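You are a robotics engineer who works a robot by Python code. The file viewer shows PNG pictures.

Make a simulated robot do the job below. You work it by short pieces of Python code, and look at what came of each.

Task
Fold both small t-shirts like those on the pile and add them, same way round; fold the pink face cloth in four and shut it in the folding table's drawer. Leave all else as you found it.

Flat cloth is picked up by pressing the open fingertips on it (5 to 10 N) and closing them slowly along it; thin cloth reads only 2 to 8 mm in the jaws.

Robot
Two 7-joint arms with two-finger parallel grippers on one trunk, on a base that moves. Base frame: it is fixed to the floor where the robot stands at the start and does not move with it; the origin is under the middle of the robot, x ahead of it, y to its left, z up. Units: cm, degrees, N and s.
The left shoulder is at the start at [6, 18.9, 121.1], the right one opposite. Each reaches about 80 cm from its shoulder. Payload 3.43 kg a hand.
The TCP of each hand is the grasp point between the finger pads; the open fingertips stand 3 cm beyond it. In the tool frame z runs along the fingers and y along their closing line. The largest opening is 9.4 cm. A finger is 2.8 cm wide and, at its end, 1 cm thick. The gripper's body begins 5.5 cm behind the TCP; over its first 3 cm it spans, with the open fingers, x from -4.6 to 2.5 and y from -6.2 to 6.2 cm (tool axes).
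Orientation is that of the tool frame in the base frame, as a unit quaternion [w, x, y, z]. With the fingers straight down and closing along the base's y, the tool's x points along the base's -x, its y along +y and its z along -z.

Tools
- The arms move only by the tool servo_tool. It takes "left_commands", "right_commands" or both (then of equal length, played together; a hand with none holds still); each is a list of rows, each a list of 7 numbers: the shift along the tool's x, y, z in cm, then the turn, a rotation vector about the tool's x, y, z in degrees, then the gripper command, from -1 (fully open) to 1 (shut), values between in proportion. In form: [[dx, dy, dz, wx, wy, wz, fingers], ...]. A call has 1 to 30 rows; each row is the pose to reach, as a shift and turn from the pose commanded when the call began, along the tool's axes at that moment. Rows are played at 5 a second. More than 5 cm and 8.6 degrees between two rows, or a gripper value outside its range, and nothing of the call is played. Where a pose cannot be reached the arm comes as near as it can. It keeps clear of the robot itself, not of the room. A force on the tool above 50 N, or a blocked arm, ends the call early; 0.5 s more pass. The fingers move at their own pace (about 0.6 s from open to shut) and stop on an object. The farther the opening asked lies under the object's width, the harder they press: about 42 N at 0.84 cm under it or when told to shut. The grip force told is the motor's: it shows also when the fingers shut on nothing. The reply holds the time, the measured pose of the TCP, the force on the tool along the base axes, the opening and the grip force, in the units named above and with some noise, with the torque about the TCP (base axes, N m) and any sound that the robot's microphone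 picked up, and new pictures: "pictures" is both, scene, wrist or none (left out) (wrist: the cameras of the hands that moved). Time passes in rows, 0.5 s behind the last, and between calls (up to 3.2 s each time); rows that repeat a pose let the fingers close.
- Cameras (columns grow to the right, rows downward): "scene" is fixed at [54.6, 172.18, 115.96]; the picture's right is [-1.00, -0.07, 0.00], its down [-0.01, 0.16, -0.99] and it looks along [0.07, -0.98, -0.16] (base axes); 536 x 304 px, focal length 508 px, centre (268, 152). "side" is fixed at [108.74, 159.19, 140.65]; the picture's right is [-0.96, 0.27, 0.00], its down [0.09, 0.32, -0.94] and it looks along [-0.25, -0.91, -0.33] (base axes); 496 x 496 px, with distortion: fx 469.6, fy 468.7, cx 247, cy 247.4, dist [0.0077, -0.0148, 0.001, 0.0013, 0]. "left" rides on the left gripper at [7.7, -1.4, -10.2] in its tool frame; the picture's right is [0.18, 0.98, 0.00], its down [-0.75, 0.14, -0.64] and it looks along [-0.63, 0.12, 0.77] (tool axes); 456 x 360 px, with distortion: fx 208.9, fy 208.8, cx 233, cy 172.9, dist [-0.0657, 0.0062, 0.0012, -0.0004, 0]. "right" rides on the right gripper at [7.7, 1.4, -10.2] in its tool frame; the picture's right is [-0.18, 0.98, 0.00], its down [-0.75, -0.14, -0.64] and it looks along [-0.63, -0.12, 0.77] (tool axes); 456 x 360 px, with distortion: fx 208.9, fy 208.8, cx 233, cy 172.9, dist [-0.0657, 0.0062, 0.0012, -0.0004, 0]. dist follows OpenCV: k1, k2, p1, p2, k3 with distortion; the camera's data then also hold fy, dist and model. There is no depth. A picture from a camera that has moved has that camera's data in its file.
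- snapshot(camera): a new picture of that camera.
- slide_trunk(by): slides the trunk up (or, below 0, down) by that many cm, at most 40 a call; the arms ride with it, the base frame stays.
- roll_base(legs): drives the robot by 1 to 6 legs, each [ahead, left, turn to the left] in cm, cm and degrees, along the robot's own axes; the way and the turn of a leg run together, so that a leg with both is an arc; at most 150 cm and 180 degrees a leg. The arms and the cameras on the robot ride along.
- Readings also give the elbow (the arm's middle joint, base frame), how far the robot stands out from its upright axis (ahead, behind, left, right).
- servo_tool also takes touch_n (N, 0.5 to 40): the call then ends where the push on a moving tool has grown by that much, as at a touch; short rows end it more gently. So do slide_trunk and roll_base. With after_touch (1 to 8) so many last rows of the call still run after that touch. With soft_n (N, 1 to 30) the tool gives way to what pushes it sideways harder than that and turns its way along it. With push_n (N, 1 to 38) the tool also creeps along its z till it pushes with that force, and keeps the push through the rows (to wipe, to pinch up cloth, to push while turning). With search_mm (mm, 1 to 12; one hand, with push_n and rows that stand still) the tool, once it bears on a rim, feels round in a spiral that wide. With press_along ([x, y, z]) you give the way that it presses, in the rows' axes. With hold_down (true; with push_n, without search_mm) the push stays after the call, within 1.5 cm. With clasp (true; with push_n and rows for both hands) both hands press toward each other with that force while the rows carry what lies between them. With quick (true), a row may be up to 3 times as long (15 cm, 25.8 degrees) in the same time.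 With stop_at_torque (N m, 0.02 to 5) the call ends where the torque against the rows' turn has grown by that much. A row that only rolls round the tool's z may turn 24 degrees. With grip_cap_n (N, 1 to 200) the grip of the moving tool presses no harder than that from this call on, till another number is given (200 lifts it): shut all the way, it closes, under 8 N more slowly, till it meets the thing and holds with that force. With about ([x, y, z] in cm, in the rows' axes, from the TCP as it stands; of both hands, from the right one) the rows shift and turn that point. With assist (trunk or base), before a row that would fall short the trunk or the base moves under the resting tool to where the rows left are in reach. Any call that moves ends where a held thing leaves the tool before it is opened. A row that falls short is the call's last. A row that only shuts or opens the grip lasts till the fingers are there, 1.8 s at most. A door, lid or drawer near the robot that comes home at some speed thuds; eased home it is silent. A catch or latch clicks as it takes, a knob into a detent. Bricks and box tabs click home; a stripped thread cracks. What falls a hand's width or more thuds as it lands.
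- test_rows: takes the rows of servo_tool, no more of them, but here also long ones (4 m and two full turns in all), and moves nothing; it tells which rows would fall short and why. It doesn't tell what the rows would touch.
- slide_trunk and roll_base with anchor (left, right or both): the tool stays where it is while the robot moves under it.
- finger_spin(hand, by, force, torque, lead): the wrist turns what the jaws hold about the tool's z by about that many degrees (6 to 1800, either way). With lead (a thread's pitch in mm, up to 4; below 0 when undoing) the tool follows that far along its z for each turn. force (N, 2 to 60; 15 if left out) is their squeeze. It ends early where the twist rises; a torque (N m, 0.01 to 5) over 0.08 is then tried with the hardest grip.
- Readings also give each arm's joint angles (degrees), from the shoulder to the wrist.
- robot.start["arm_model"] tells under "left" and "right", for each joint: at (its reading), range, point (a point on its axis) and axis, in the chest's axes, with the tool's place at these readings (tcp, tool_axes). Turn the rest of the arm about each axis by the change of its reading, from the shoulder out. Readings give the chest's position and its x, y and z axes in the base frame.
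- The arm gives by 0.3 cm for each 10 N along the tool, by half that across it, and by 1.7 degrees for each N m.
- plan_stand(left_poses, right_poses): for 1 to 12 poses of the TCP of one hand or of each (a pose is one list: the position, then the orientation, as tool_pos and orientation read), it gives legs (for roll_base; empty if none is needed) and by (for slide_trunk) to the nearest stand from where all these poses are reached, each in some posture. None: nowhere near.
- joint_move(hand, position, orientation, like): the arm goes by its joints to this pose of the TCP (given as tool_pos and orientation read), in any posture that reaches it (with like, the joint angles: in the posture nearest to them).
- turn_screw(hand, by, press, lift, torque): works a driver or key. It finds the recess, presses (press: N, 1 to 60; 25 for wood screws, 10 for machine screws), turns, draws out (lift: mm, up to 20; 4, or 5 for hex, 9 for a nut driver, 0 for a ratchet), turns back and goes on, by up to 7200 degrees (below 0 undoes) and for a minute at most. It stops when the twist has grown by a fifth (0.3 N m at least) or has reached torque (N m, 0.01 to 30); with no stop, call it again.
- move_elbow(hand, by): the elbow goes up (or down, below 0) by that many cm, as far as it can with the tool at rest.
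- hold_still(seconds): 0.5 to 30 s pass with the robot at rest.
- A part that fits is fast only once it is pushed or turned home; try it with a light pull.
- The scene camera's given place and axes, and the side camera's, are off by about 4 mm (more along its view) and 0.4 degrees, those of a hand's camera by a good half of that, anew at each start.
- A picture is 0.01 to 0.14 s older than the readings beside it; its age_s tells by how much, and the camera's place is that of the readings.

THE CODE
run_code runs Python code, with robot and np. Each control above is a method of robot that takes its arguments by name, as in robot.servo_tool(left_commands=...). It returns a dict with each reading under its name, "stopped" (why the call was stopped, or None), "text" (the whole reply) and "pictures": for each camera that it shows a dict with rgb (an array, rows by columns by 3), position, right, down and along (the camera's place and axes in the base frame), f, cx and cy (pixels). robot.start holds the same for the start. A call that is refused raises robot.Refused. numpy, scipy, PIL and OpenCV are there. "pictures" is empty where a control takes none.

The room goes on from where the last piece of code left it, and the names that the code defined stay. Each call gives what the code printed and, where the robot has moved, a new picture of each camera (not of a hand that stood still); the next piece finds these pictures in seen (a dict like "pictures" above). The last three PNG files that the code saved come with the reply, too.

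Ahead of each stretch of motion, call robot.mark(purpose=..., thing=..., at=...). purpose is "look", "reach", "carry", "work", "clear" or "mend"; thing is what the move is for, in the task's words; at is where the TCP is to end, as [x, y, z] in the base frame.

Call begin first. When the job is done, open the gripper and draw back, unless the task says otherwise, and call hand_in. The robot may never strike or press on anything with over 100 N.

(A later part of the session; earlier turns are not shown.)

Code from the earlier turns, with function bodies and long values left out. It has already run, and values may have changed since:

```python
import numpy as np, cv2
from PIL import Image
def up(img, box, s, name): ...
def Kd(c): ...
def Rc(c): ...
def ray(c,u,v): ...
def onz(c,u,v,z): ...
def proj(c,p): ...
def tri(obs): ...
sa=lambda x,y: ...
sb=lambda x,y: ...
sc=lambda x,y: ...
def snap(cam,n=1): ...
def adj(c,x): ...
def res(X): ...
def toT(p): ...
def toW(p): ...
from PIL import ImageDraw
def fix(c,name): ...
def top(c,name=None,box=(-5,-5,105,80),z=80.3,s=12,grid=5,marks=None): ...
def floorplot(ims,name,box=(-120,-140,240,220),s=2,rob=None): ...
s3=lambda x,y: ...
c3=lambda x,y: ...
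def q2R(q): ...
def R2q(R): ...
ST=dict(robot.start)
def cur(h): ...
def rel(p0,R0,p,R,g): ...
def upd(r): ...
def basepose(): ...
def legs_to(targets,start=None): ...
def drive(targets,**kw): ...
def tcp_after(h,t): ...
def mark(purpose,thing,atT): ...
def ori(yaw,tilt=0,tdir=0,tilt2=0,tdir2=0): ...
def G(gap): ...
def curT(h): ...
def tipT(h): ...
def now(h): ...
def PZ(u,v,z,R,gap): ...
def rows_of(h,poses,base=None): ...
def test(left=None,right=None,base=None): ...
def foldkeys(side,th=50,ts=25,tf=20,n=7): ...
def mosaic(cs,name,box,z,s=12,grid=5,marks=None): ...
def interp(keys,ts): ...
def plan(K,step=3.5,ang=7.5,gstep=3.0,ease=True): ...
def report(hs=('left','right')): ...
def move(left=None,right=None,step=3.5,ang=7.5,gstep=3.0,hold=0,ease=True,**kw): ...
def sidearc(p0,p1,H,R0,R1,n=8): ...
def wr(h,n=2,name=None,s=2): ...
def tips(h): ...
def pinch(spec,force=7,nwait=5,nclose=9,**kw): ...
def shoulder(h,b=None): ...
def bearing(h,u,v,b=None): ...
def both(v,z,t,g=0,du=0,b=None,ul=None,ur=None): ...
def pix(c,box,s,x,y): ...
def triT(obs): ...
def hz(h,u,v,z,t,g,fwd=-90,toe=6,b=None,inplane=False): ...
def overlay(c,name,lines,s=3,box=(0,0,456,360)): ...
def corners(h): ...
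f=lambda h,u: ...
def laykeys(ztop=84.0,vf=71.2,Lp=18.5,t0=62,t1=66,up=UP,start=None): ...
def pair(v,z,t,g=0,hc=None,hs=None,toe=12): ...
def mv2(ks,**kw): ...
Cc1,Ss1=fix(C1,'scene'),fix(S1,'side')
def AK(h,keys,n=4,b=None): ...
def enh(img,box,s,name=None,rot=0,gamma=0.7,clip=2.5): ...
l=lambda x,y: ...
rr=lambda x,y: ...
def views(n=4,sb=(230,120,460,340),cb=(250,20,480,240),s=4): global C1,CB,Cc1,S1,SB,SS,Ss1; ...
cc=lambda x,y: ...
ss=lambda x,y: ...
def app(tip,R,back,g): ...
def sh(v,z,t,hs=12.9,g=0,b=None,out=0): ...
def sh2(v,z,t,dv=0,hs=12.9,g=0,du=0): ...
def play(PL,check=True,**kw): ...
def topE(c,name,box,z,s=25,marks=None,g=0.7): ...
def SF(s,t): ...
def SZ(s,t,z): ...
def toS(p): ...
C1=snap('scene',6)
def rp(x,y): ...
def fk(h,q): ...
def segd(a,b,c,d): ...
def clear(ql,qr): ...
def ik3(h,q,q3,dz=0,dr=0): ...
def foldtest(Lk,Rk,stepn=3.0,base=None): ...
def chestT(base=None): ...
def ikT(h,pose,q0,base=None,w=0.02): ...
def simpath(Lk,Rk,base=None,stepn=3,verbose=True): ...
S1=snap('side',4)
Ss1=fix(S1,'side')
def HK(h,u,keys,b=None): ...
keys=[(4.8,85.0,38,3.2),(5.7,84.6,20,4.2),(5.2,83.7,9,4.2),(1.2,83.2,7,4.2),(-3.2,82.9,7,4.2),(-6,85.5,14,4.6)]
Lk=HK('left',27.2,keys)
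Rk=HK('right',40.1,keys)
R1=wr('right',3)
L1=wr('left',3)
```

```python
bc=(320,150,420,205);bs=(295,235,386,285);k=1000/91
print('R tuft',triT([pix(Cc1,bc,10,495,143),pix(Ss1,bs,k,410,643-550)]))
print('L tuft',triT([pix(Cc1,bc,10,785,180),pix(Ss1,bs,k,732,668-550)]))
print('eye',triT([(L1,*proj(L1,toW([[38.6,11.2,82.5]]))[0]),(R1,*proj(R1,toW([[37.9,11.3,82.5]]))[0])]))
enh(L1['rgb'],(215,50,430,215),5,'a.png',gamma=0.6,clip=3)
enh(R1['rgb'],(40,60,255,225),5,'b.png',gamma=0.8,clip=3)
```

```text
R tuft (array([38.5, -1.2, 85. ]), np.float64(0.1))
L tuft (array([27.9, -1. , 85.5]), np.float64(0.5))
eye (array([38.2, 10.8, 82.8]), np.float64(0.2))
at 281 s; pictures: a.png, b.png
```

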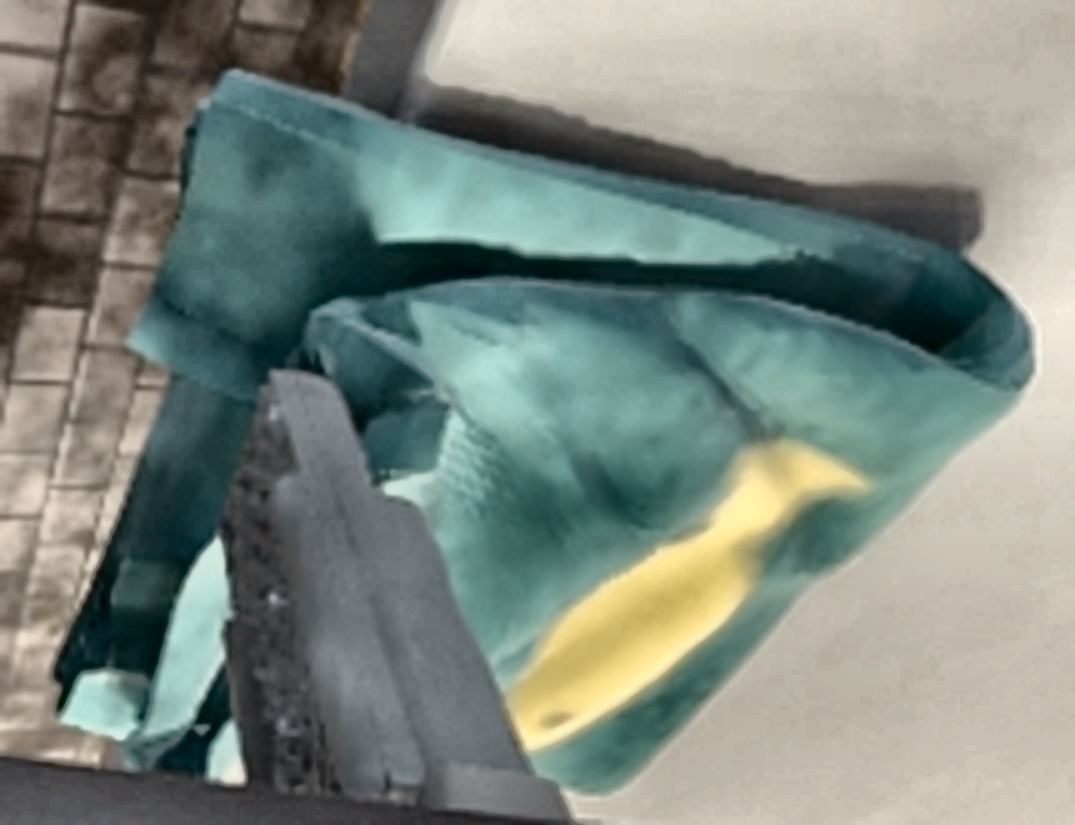

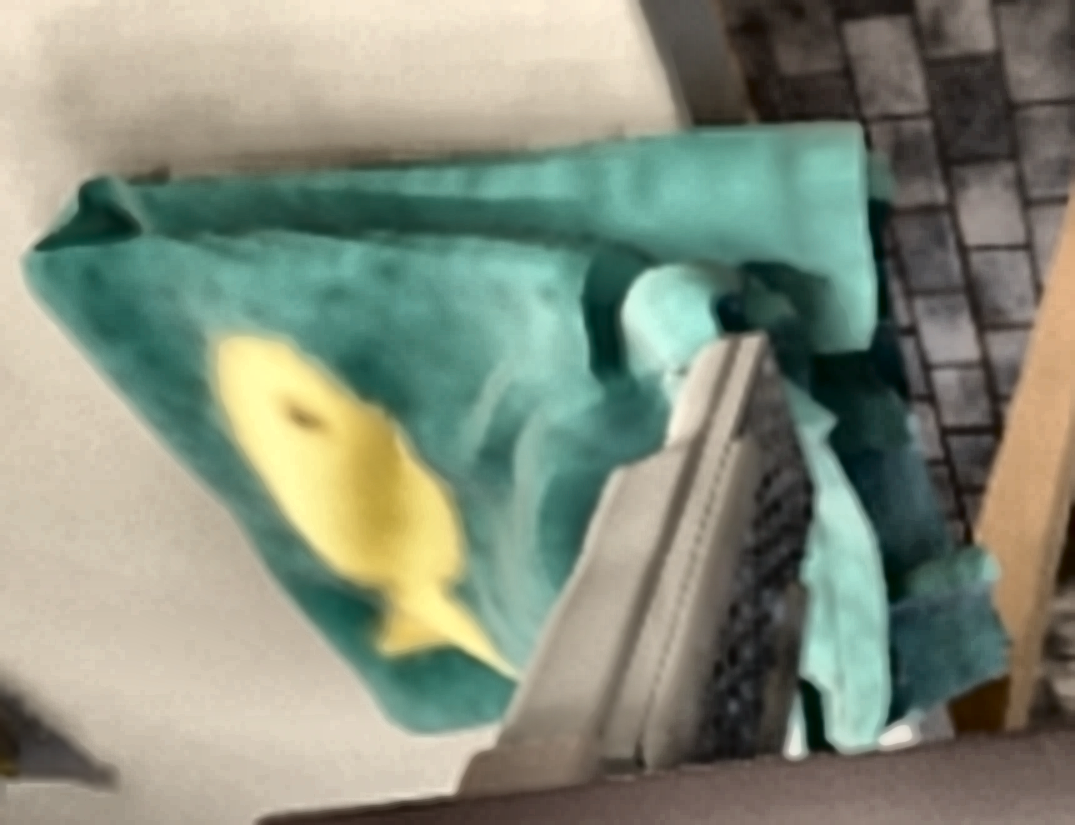

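```python
print('L hem',triT([pix(Cc1,bc,10,900,352),pix(Ss1,bs,k,845,828-550),pix(L1,(215,50),5,230,72)]))
def LT(vl,zl,t,g):
    """pair of hands from the lower fingertip's inner edge"""
    a=np.radians(t);return pair(vl+g/2*np.cos(a),zl+g/2*np.sin(a),t,g,hc=33.5,hs=6.3)
mark('reach','folded teal t-shirt',[39.8,-5,82])
drive([(33.5,-53,90)])
ks=[pair(-13.5,85,38,6.5,33.5,6.5),LT(-10,78.5,66,9.2),LT(-6.3,77.5,78,9.2)]
print(np.round(simpath([k_[0] for k_ in ks],[k_[1] for k_ in ks],stepn=4,verbose=False),1))
mv2(ks,step=3.5)
R1=wr('right',3,'c.png',2);L1=wr('left',3,'a.png',2)
```

```text
L hem (array([24.1, -2.7, 80. ]), np.float64(8.1))
base [ 34.1 -53.6  90.2] None
[13.6 13.6 13.1 12.7 12.2 12.1 12.3 12.9 13.8 13.8 13.8]
["left joints allow a turn about the tool's z of: [80.0, -260.0]", "right joints allow a turn about the tool's z of: [250.0, -80.0]", 'stops so far: 2']
  left tip [27.18 -5.59 82.2 ] dir [ 0.21  0.96 -0.2 ] gap 9.25 grip 0.1 F [-1.2  0.5  2.1] q [-21, 78, 44, 79, 9, -99, -87]
  right tip [39.83 -5.64 82.16] dir [-0.2   0.96 -0.2 ] gap 9.22 grip 0.1 F [-1.   0.2 -0.3] q [-23, 82, 37, 84, 12, -101, -86]
at 285 s; pictures: scene, right, left, side, c.png, a.png
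```

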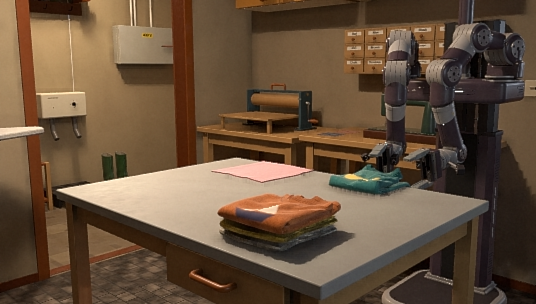

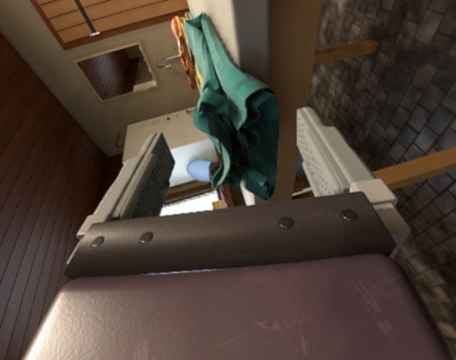

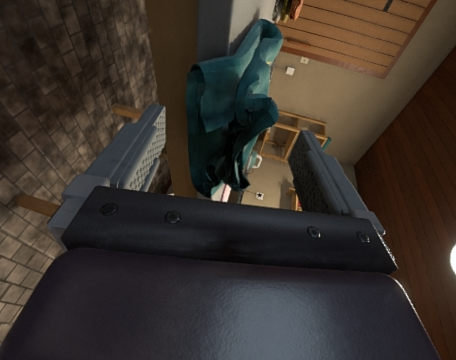

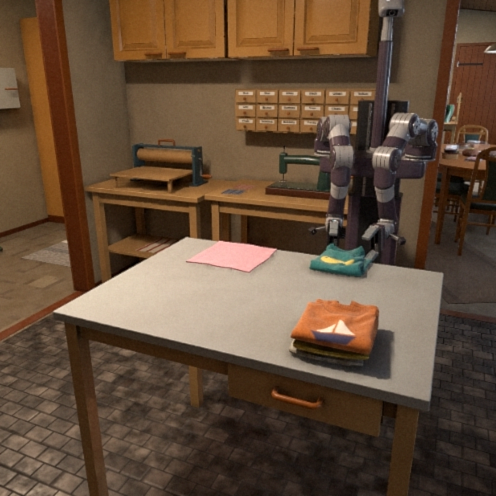

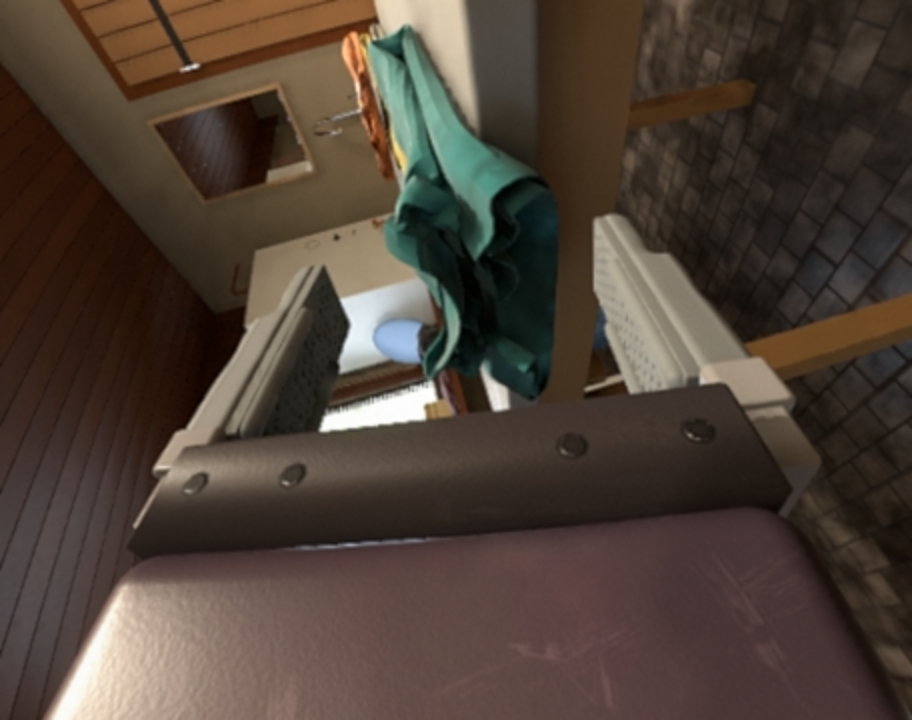

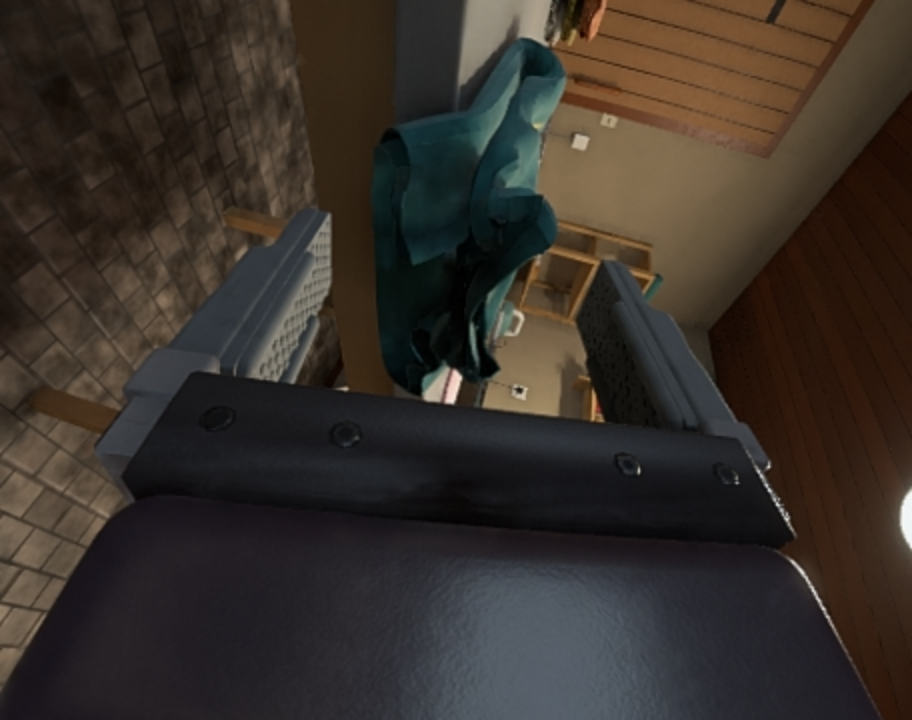

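```python
h=lambda c,x,y:(c,x/2-.25,y/2-.25)
print('hem L',triT([h(L1,377,155),h(R1,541,392)]))
print('hem R',triT([h(L1,413,391),h(R1,555,200)]))
print('tuft L',triT([h(L1,555,228),h(R1,425,372)]))
print('tuft R',triT([h(L1,497,372),h(R1,388,228)]))
# table edge: top and bottom lines of the rim are 2.8 apart
def rayT(c,x,y):
    o=toT(c['position']);p=toT(np.array(c['position'])+ray(c,x/2-.25,y/2-.25));return o,p-o
for c,t,b_ in ((L1,(461,60),(396,60)),(R1,(470,60),(538,60))):
    o,d1=rayT(c,*t);_,d2=rayT(c,*b_)
    s1=d1[2]/d1[1];s2=d2[2]/d2[1];dv=2.8/(s1-s2);print('edge v',o[1]+dv,'top z',o[2]+s1*dv,' if z=80:',o[1]+(80-o[2])/s1,o.round(1))
```

```text
hem L (array([24.9, -2.4, 77.9]), np.float64(3.6))
hem R (array([40.5, -3. , 78.8]), np.float64(11.9))
tuft L (array([27.7, -0. , 85.3]), np.float64(1.7))
tuft R (array([39.2, -0.3, 84.7]), np.float64(0.2))
edge v 2.3153921822081642 top z 79.44084982161871  if z=80: -0.3056543981885511 [ 16.9 -16.8  83.5]
edge v 1.401497103409472 top z 79.68528629953487  if z=80: -0.13240739713256033 [ 50.  -16.9  83.4]
at 285 s; pictures: none, as the robot has not moved
```

```python
ks=[LT(-4.8,76.5,84,9.2),LT(-2.4,76.6,86,9.2),LT(-1.1,77.7,84,9.2),LT(-1.0,79.4,67,9.2),LT(-0.9,81.0,63,6.4)]
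print(np.round(simpath([k_[0] for k_ in ks],[k_[1] for k_ in ks],stepn=4,verbose=False),1))
mv2(ks,step=2.2,gstep=1.5,touch_n=8)
R1=wr('right',3,'c.png',2);L1=wr('left',3,'a.png',2)
```

```text
[13.9 13.8 13.8 13.8 13.8 13.7 13.7]
["left joints allow a turn about the tool's z of: [80.0, -260.0]", "right joints allow a turn about the tool's z of: [260.0, -80.0]", 'stops so far: 2']
  left tip [27.15  0.51 83.87] dir [ 0.18  0.87 -0.45] gap 6.43 grip 0.1 F [-0.7  0.5  1.7] q [-16, 65, 38, 86, 4, -72, -89]
  right tip [39.79  0.58 83.87] dir [-0.19  0.87 -0.46] gap 6.43 grip 0.1 F [-1.1  0.  -0.1] q [-17, 71, 25, 95, 5, -74, -89]
at 289 s; pictures: scene, right, left, side, c.png, a.png
```

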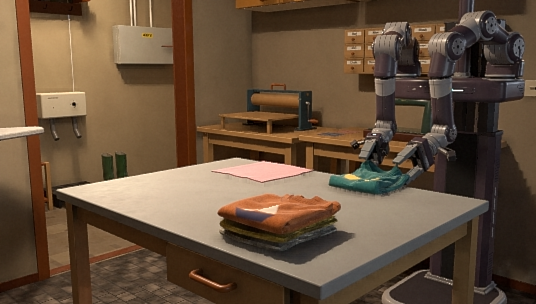

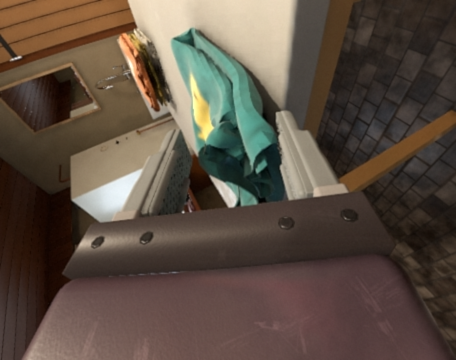

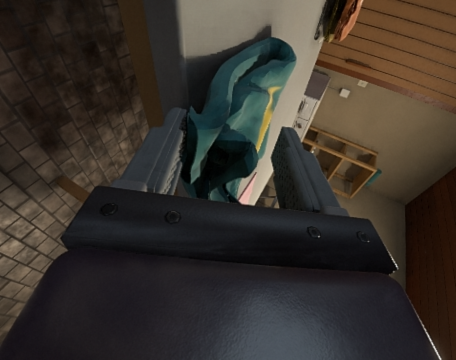

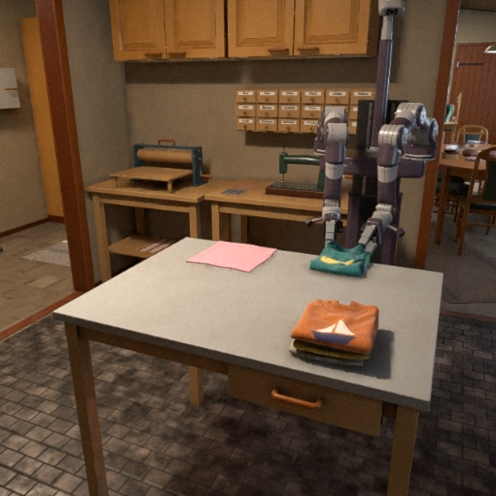

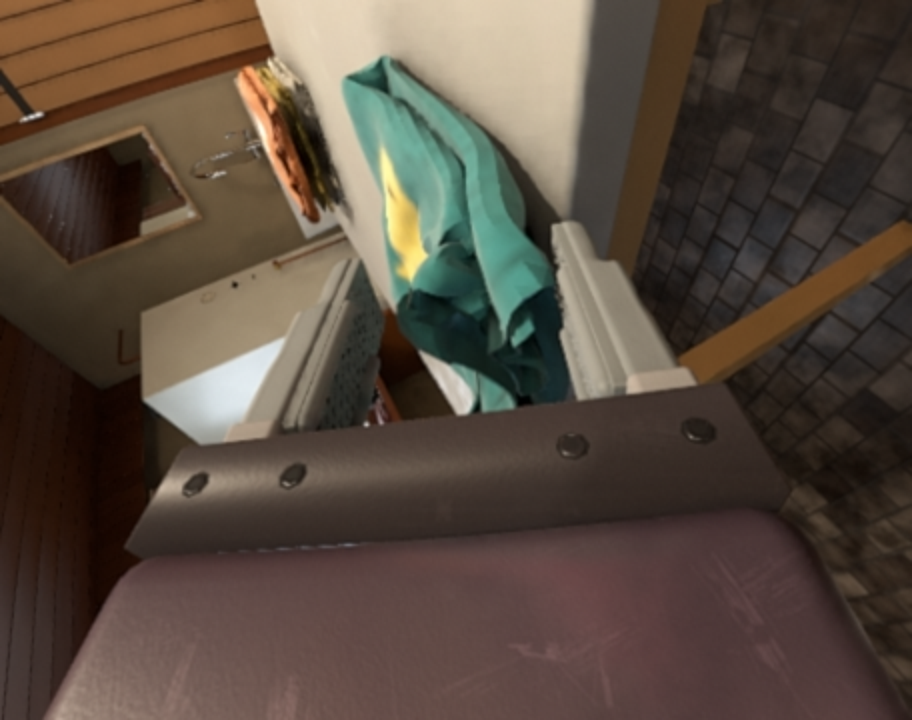

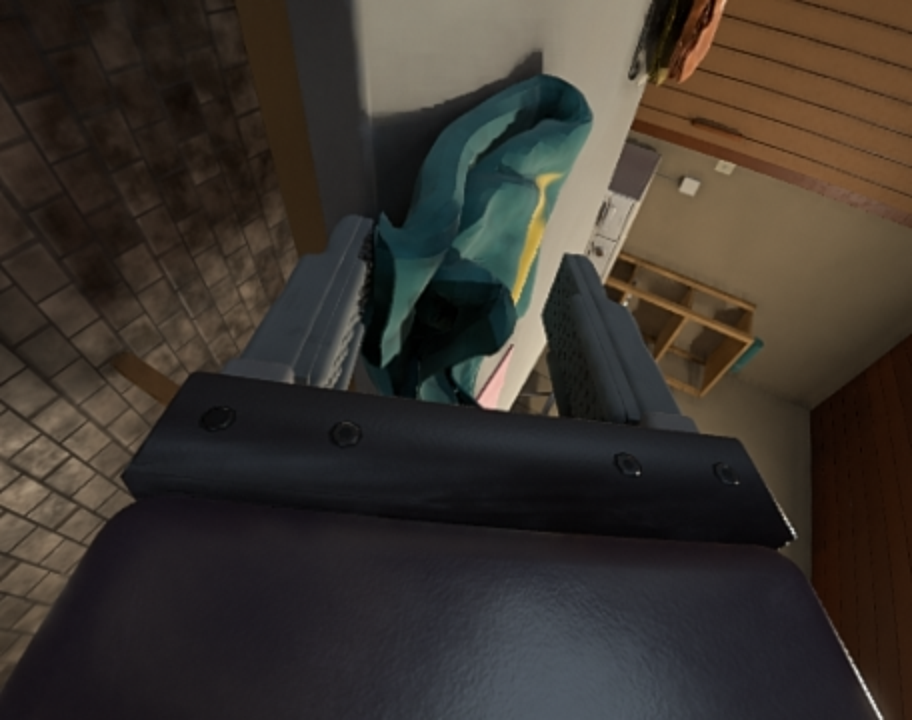

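```python
def planeview(c,h,name=None,xoff=0.0,s=45):
    """view of the plane of the jaws (tool y-z) at tool x=xoff"""
    p,R=tipT(h)
    W=int(14*s);H=int(14*s)
    V,Z=np.meshgrid(p[1]-7+(np.arange(W)+.5)/s,p[2]+7-(np.arange(H)+.5)/s)
    n=R[:,0];U=p[0]+(xoff-n[1]*(V-p[1])-n[2]*(Z-p[2]))/n[0]
    px=proj(c,toW(np.stack([U.ravel(),V.ravel(),Z.ravel()],1)))
    im=cv2.remap(c['rgb'],px[:,0].reshape(H,W).astype(np.float32),px[:,1].reshape(H,W).astype(np.float32),cv2.INTER_CUBIC)
    im=(255*(im/255.)**0.6).astype(np.uint8)
    im=Image.fromarray(im);d=ImageDraw.Draw(im,'RGBA')
    for v in range(int(p[1]-7),int(p[1]+8)):
        x=(v-p[1]+7)*s;d.line([x,0,x,H],fill=(0,0,255,50));d.text((x+2,2),str(v),fill=(255,0,0,255))
    for z in range(int(p[2]-7),int(p[2]+8)):
        y=(p[2]+7-z)*s;d.line([0,y,W,y],fill=(0,0,255,50));d.text((2,y),str(z),fill=(255,0,0,255))
    return np.array(im)
Image.fromarray(np.vstack([np.hstack([planeview(L1,'left',xoff=x) for x in (1.4,2.8)]),np.hstack([planeview(R1,'right',xoff=x) for x in (1.4,2.8)])])).save('a.png')
```

```text
at 289 s; pictures: a.png
```

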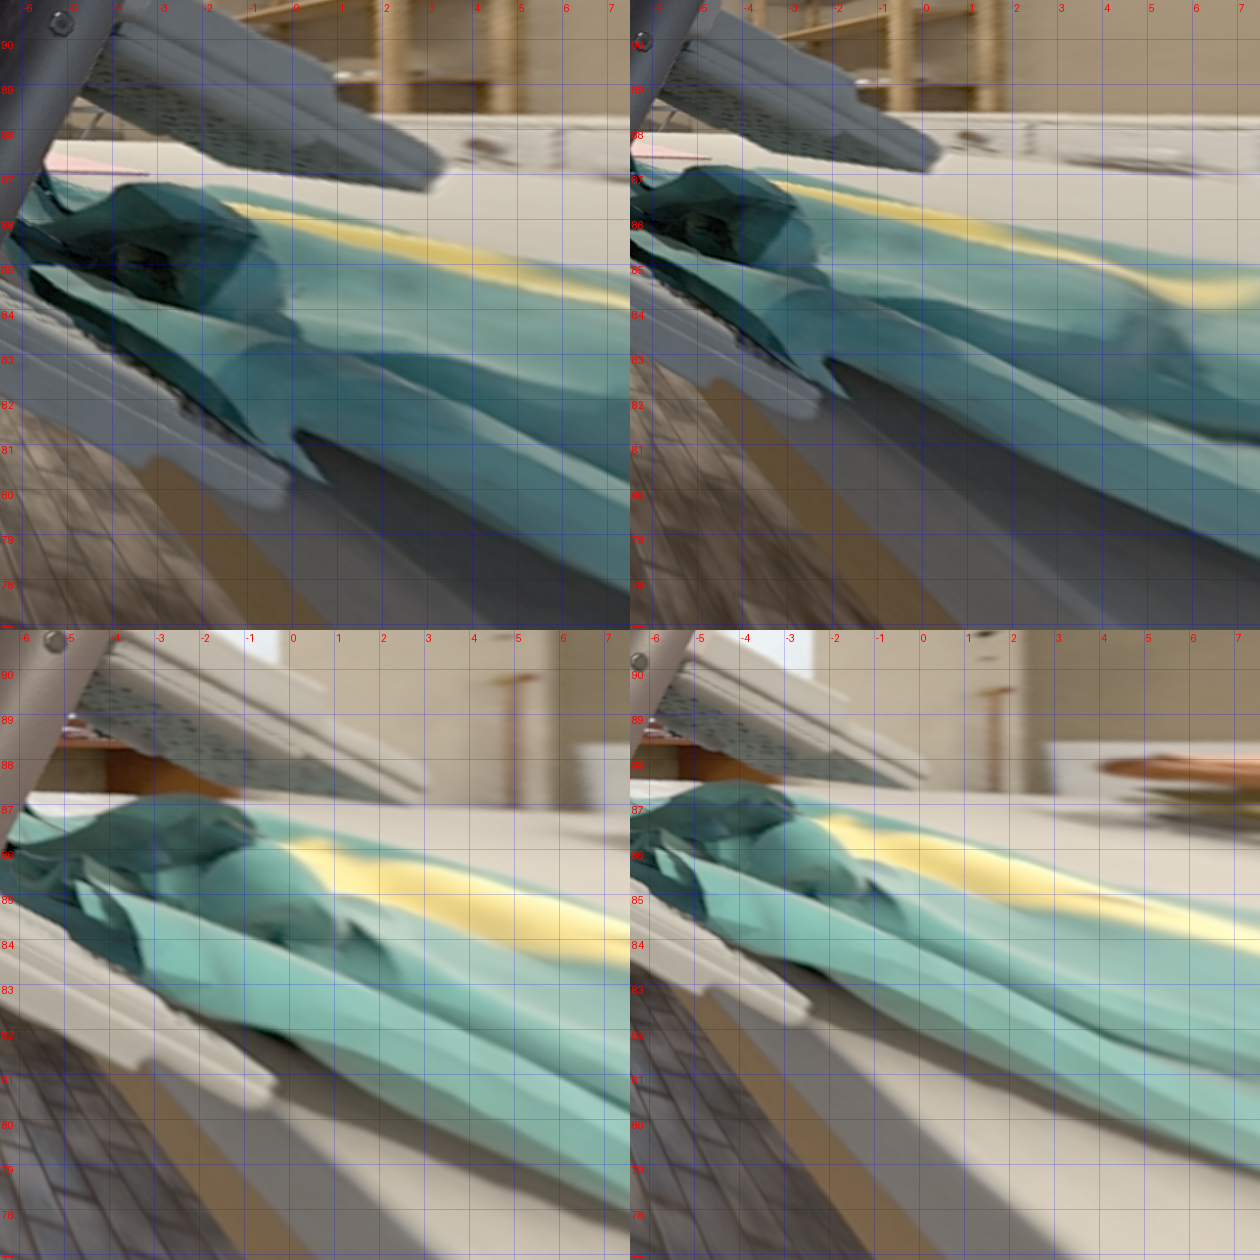

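```python
ks=[LT(-0.3,81.4,55,6.2),LT(0.2,81.5,54,3.6),LT(0.3,81.5,55,0.6)]
mv2(ks,step=2.2,gstep=1.1)
p=pair(0.4,81.8,55,0,33.5,6.3)
mv2([p],hold=3)
R1=wr('right',3,'c.png',2);L1=wr('left',3,'a.png',2)
views();enh(C1['rgb'],(320,150,430,205),9,'b.png',gamma=0.65,clip=3)
wr('left',2,'a.png',2);None
```

```text
["left joints allow a turn about the tool's z of: [80.0, -260.0]", "right joints allow a turn about the tool's z of: [260.0, -80.0]", 'stops so far: 2']
  left tip [27.25  0.51 81.72] dir [ 0.17  0.8  -0.57] gap 0.9 grip 17.4 F [-0.6  0.7  1.9] q [-16, 65, 35, 86, 4, -61, -90]
  right tip [39.79  0.44 81.73] dir [-0.17  0.8  -0.57] gap 0.9 grip 17.1 F [-0.8  0.3  0.3] q [-17, 71, 23, 95, 5, -64, -89]
["left joints allow a turn about the tool's z of: [80.0, -260.0]", "right joints allow a turn about the tool's z of: [260.0, -80.0]", 'stops so far: 2']
  left tip [27.17  0.39 81.75] dir [ 0.17  0.8  -0.57] gap 0.8 grip 42.4 F [-0.4  1.2  2. ] q [-16, 65, 35, 86, 3, -62, -90]
  right tip [39.79  0.36 81.82] dir [-0.17  0.8  -0.57] gap 0.9 grip 16.9 F [-0.9  0.2  0. ] q [-17, 71, 23, 95, 5, -64, -89]
at 292 s; pictures: scene, right, left, side, c.png, b.png, a.png
```

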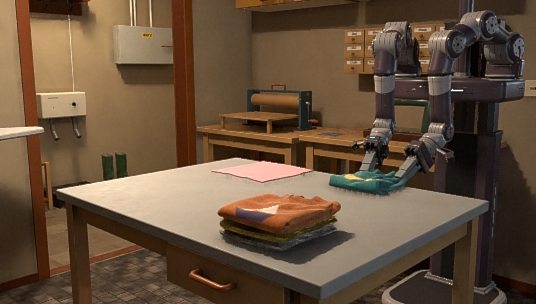

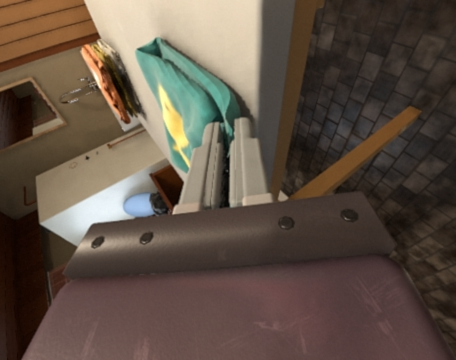

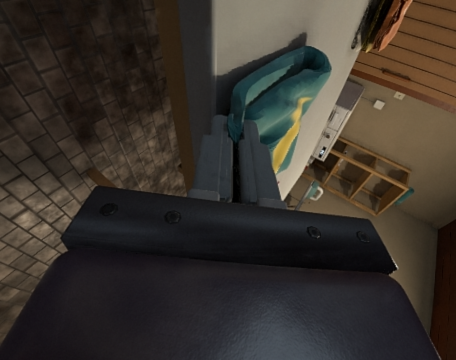

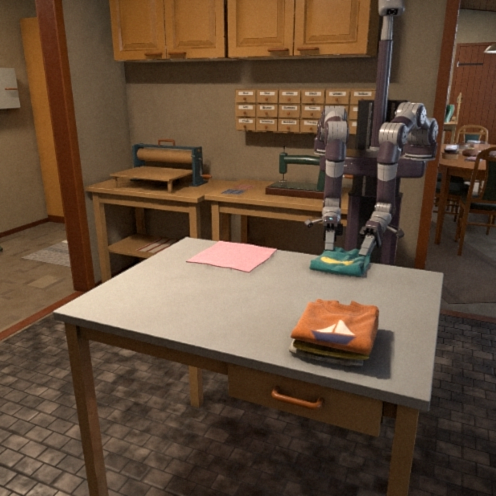

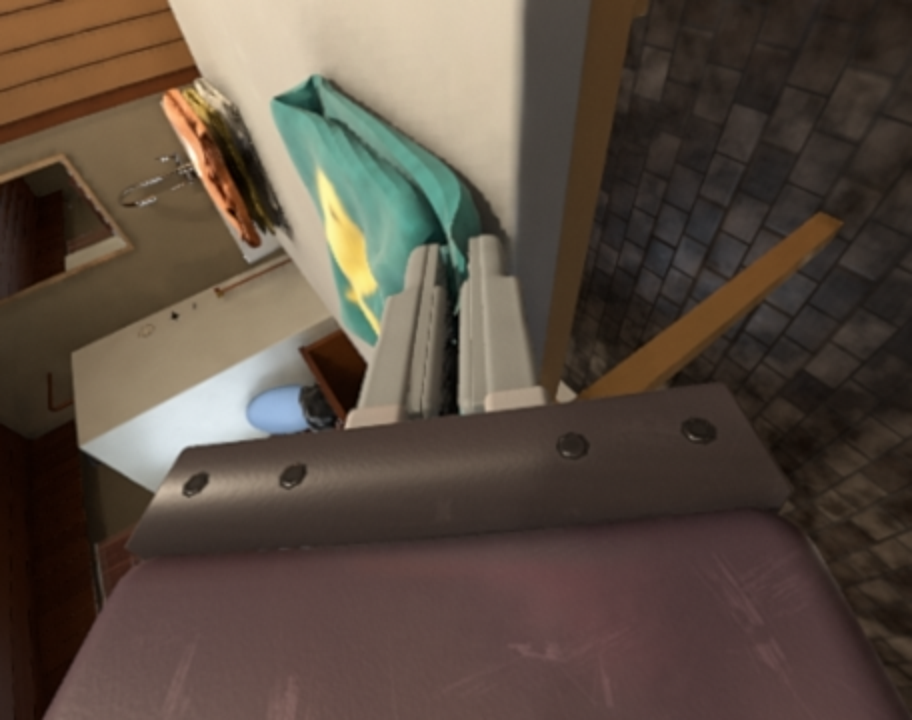

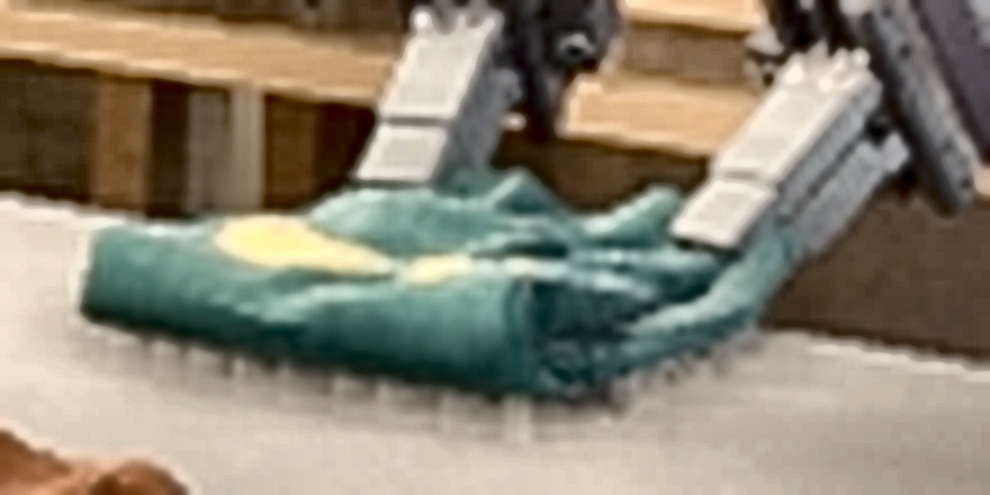

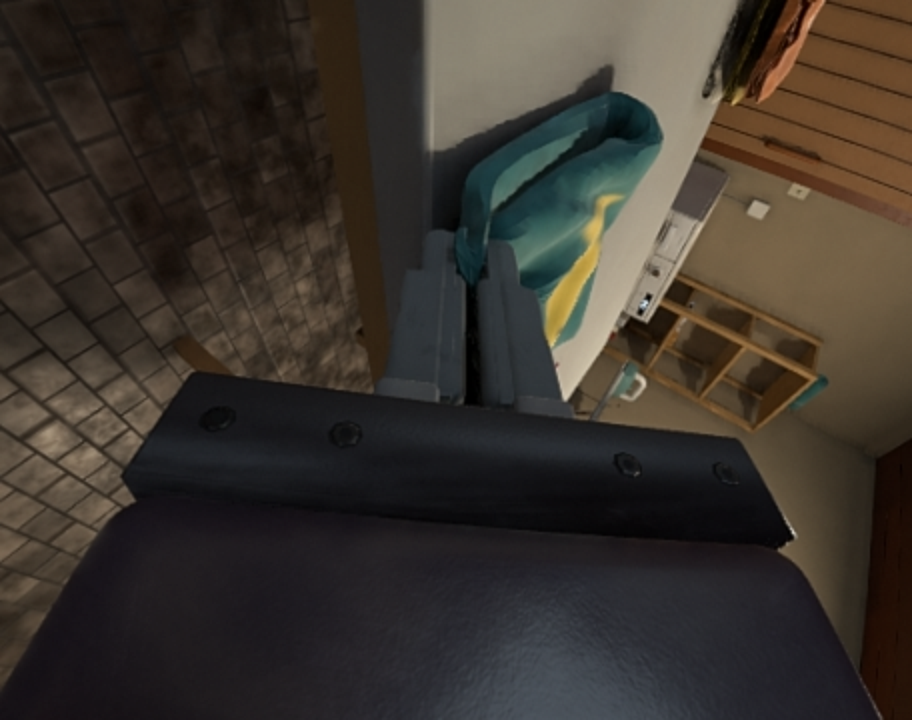

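```python
mark('carry','folded teal t-shirt',[29,52,92])
P2=lambda v,z,t,g=0,hc=33.5: pair(v,z,t,g,hc,6.3)
ks=[P2(1.2,85,55),P2(3.5,90,55),P2(7,94.5,54)]
print(np.round(simpath([k_[0] for k_ in ks],[k_[1] for k_ in ks],stepn=4,verbose=False),1))
mv2(ks,step=2.8)
views();enh(C1['rgb'],(310,120,430,205),8,'a.png',gamma=0.65,clip=3);enh(S1['rgb'],(280,200,400,380),6,'b.png',gamma=0.75,clip=2)
```

```text
[13.6 13.6 13.6 13.6 13.6]
["left joints allow a turn about the tool's z of: [80.0, -260.0]", "right joints allow a turn about the tool's z of: [260.0, -80.0]", 'stops so far: 2']
  left tip [27.21  7.1  94.49] dir [ 0.17  0.79 -0.59] gap 0.8 grip 41.5 F [-0.6  0.4  1.3] q [-13, 46, 28, 94, 1, -42, -90]
  right tip [39.81  7.01 94.48] dir [-0.16  0.79 -0.58] gap 0.9 grip 17.4 F [-1.   0.1 -0.4] q [-14, 52, 16, 102, 3, -45, -91]
at 294 s; pictures: scene, right, left, side, a.png, b.png
```

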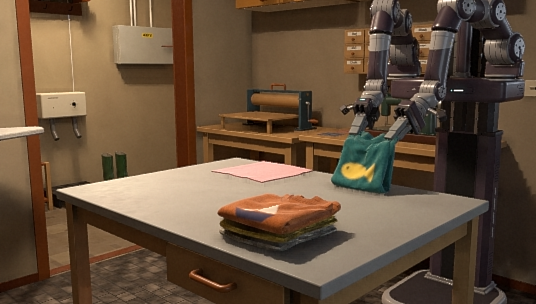

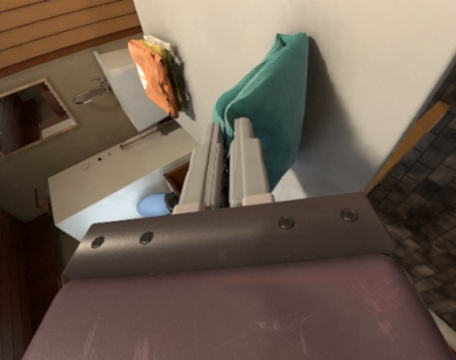

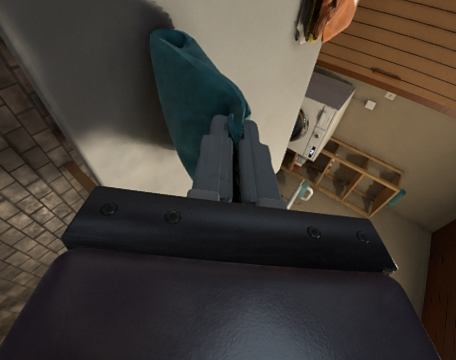

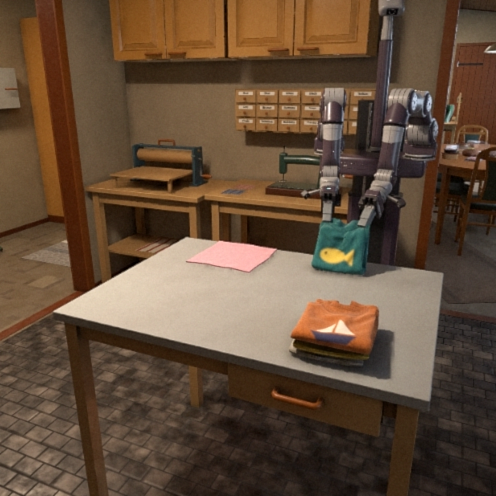

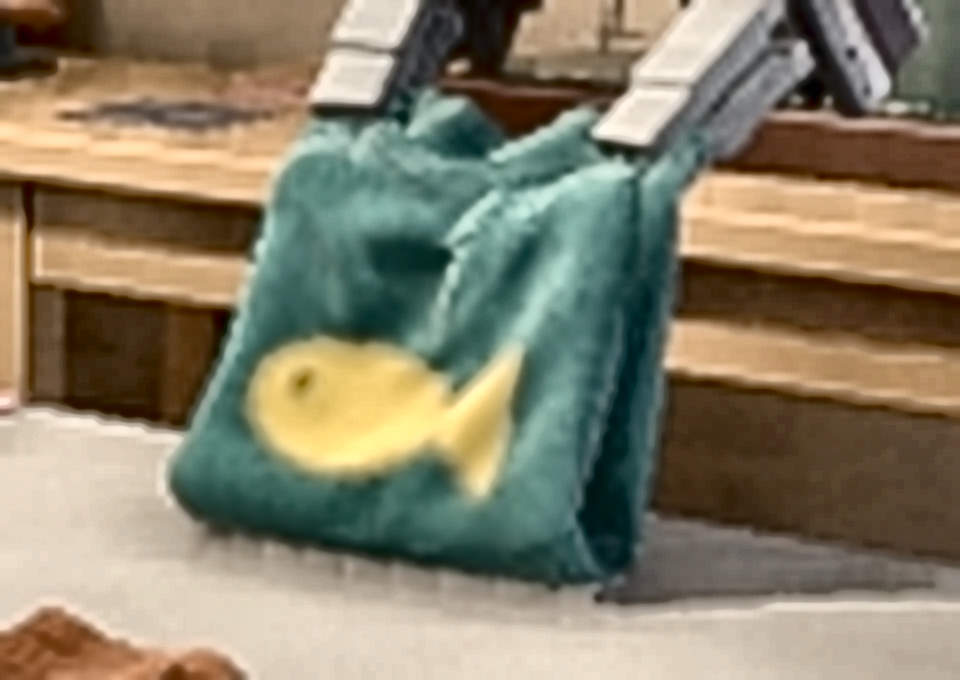

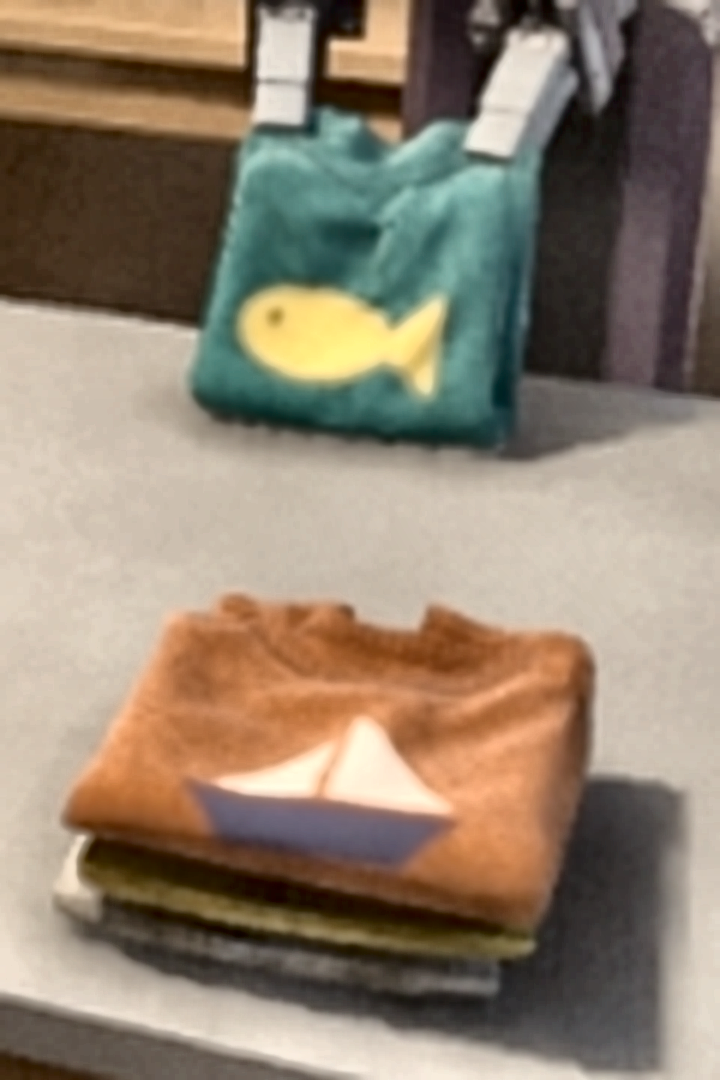

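```python
enh(C1['rgb'],(205,180,355,265),7,'a.png',gamma=0.7,clip=2);enh(S1['rgb'],(280,285,400,375),9,'b.png',gamma=0.75,clip=2)
mosaic([Ss1,Cc1],'c.png',(5,42,40,78),86,s=16,grid=2)
```

```text
at 294 s; pictures: a.png, b.png, c.png
```

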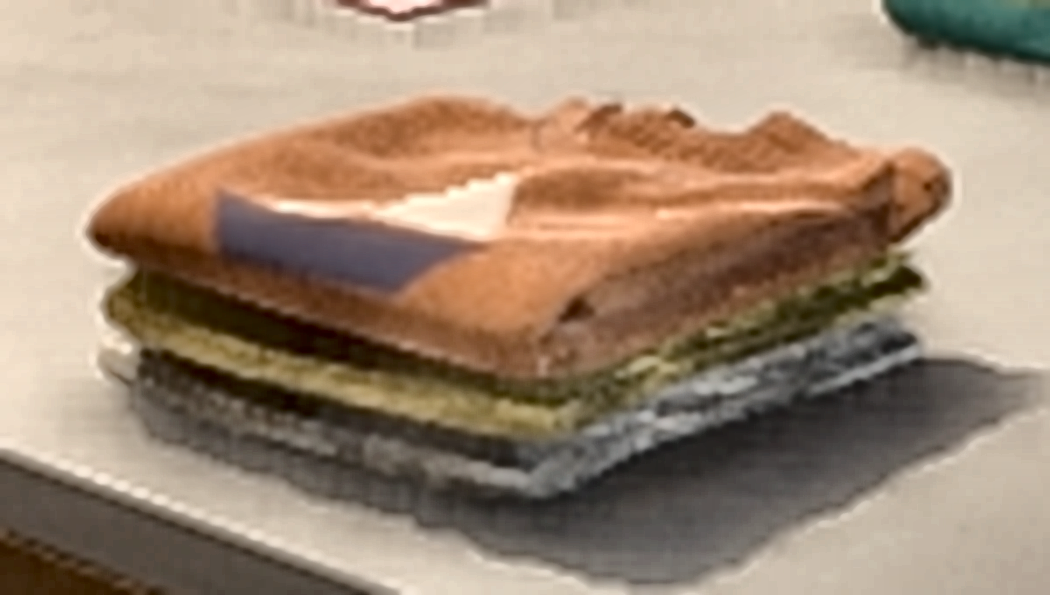

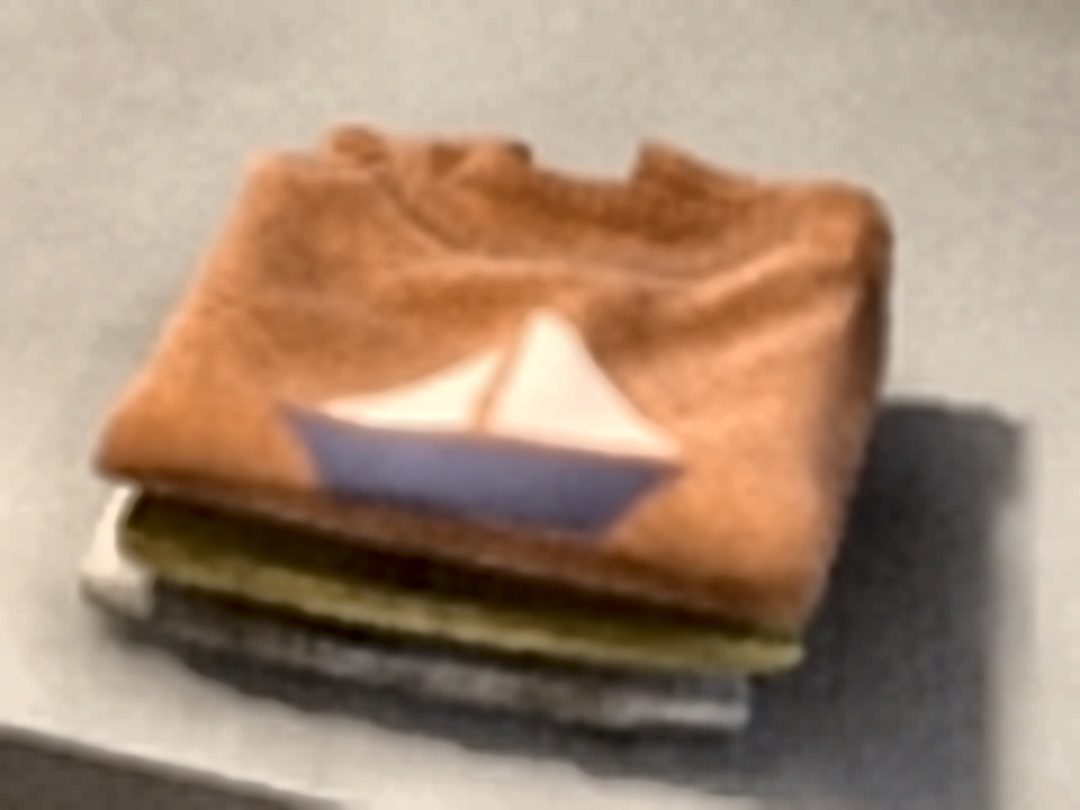

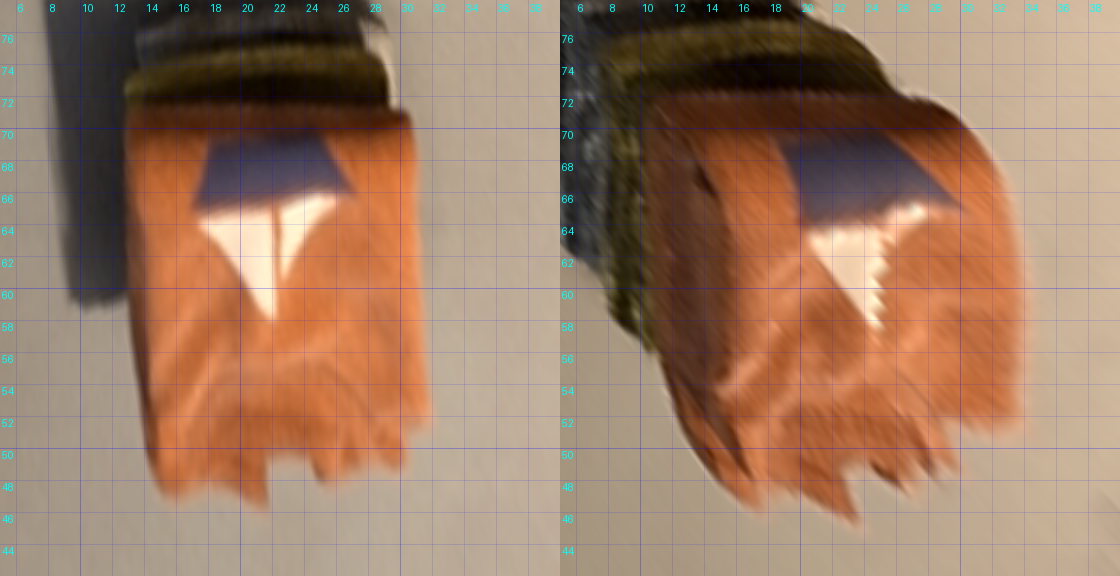

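```python
bc=(205,180,355,265);bs=(280,285,400,375)
for nm,a,b_ in (('fold +u',(90,232),(97,465)),('fold -u',(535,370),(810,610)),('hull tip+',(218,188),(280,402)),('hull tip-',(490,243),(683,466)),('sail',(515,175),(540,312)),('collar pt',(780,112),(650,143)),('sh -u',(935,160),(872,200)),('sh +u',(440,97),(255,158)),('grey -u',(535,495),(745,725)),('yellow -u',(560,425),(800,655))):
    print(nm,triT([pix(Cc1,bc,7,*a),pix(Ss1,bs,9,*b_)]))
```

```text
fold +u (array([30.9, 69.7, 85.5]), np.float64(0.2))
fold -u (array([13. , 69.3, 85.2]), np.float64(0.5))
hull tip+ (array([26.6, 68.3, 87.5]), np.float64(0.2))
hull tip- (array([16.6, 67.4, 87.5]), np.float64(0.2))
sail (array([21.7, 60.6, 87.3]), np.float64(0.3))
collar pt (array([21.2, 48.3, 86.9]), np.float64(0.0))
sh -u (array([14.9, 48.6, 86.5]), np.float64(0.1))
sh +u (array([31.6, 53.5, 86.7]), np.float64(0.3))
grey -u (array([14.5, 67.7, 80.8]), np.float64(0.0))
yellow -u (array([13.3, 68. , 83.2]), np.float64(0.2))
at 294 s; pictures: none, as the robot has not moved
```

```python
def PP(v,z,t,g=0,hc=22.2,sk=0.0):
    a,b_=pair(v,z,t,g,hc,6.3);a[0][1]-=sk;b_[0][1]+=sk;return a,b_
lift=[P2(11,98.5,56,0,30),P2(15.3,101,60,0,20.8)]
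lay=[PP(66.6,108.5,62,0,22.2,.3),PP(66.4,104.5,62,0,22.2,.3),PP(64,101.5,63,0,22.3,.3),PP(58.5,97.3,65,0,22.6,.3),PP(54,92.6,66,0,22.9,.3),PP(52,89.0,67,0,23,.3),PP(46,90.5,67,3,23.2,.3)]
print(test(left=[k_[0] for k_ in lift],right=[k_[1] for k_ in lift]))
for dz in (6,8):
    print(dz,test(left=[k_[0] for k_ in lay],right=[k_[1] for k_ in lay],base=(35.5,-2,90,dz)))
print(np.round(simpath([k_[0] for k_ in lift],[k_[1] for k_ in lift],stepn=4,verbose=False),1))
print(ST['chest position'])
```

```text
every row is in reach
6 every row is in reach
8 every row is in reach
[13.6 13.6 13.6 13.7 13.7 13.7]
[-0.97, -27.82, 122.0]
at 294 s; pictures: scene, side
```

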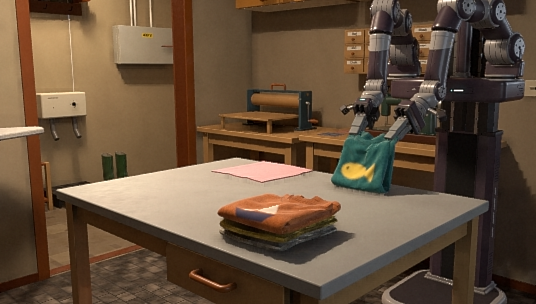

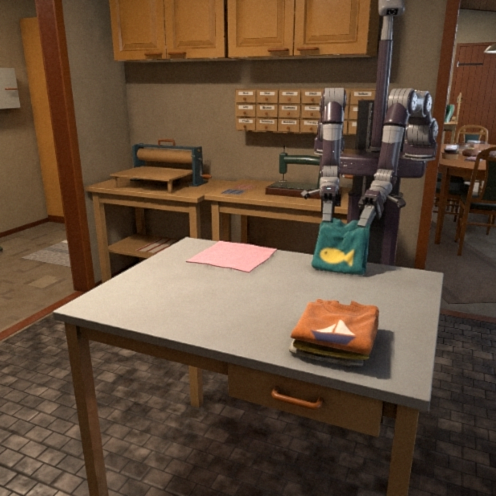

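```python
lift=[P2(10.5,99,56,0,33),P2(13.5,101.3,59,0,27),P2(14.5,101.5,61,0,20.8)]
mv2(lift,step=3.2)
r=upd(robot.slide_trunk(by=7));print(r['stopped'])
drive([(35.6,-2.3,90)])
report()
R1=wr('right',3);L1=wr('left',3)
views(sb=(260,150,420,380),cb=(190,70,400,270))
Image.fromarray(np.hstack([cv2.resize(L1['rgb'],None,fx=1.5,fy=1.5),cv2.resize(R1['rgb'],None,fx=1.5,fy=1.5)])).save('c.png')
```

```text
["left joints allow a turn about the tool's z of: [100.0, -250.0]", "right joints allow a turn about the tool's z of: [280.0, -60.0]", 'stops so far: 2']
  left tip [ 14.45  14.43 101.51] dir [ 0.18  0.85 -0.49] gap 0.8 grip 41.2 F [-0.6  0.8  1.2] q [6, 45, 22, 88, -27, -38, -78]
  right tip [ 27.06  14.43 101.48] dir [-0.18  0.85 -0.49] gap 0.9 grip 16.5 F [-1.   0.4 -0.6] q [-27, 58, 6, 84, 27, -31, -106]
None
base [35.1 -1.1 89.7] None
  left tip [ 16.58  66.64 108.64] dir [ 0.19  0.85 -0.49] gap 0.8 grip 41.2 F [-0.8  0.7  1.2] q [6, 46, 19, 90, -26, -38, -78]
  right tip [ 29.16  66.56 108.58] dir [-0.17  0.86 -0.49] gap 0.9 grip 16.8 F [-1.1  0.6 -0.5] q [-27, 58, 5, 85, 27, -31, -106]
at 302 s; pictures: scene, right, left, side, a.png, b.png, c.png
```

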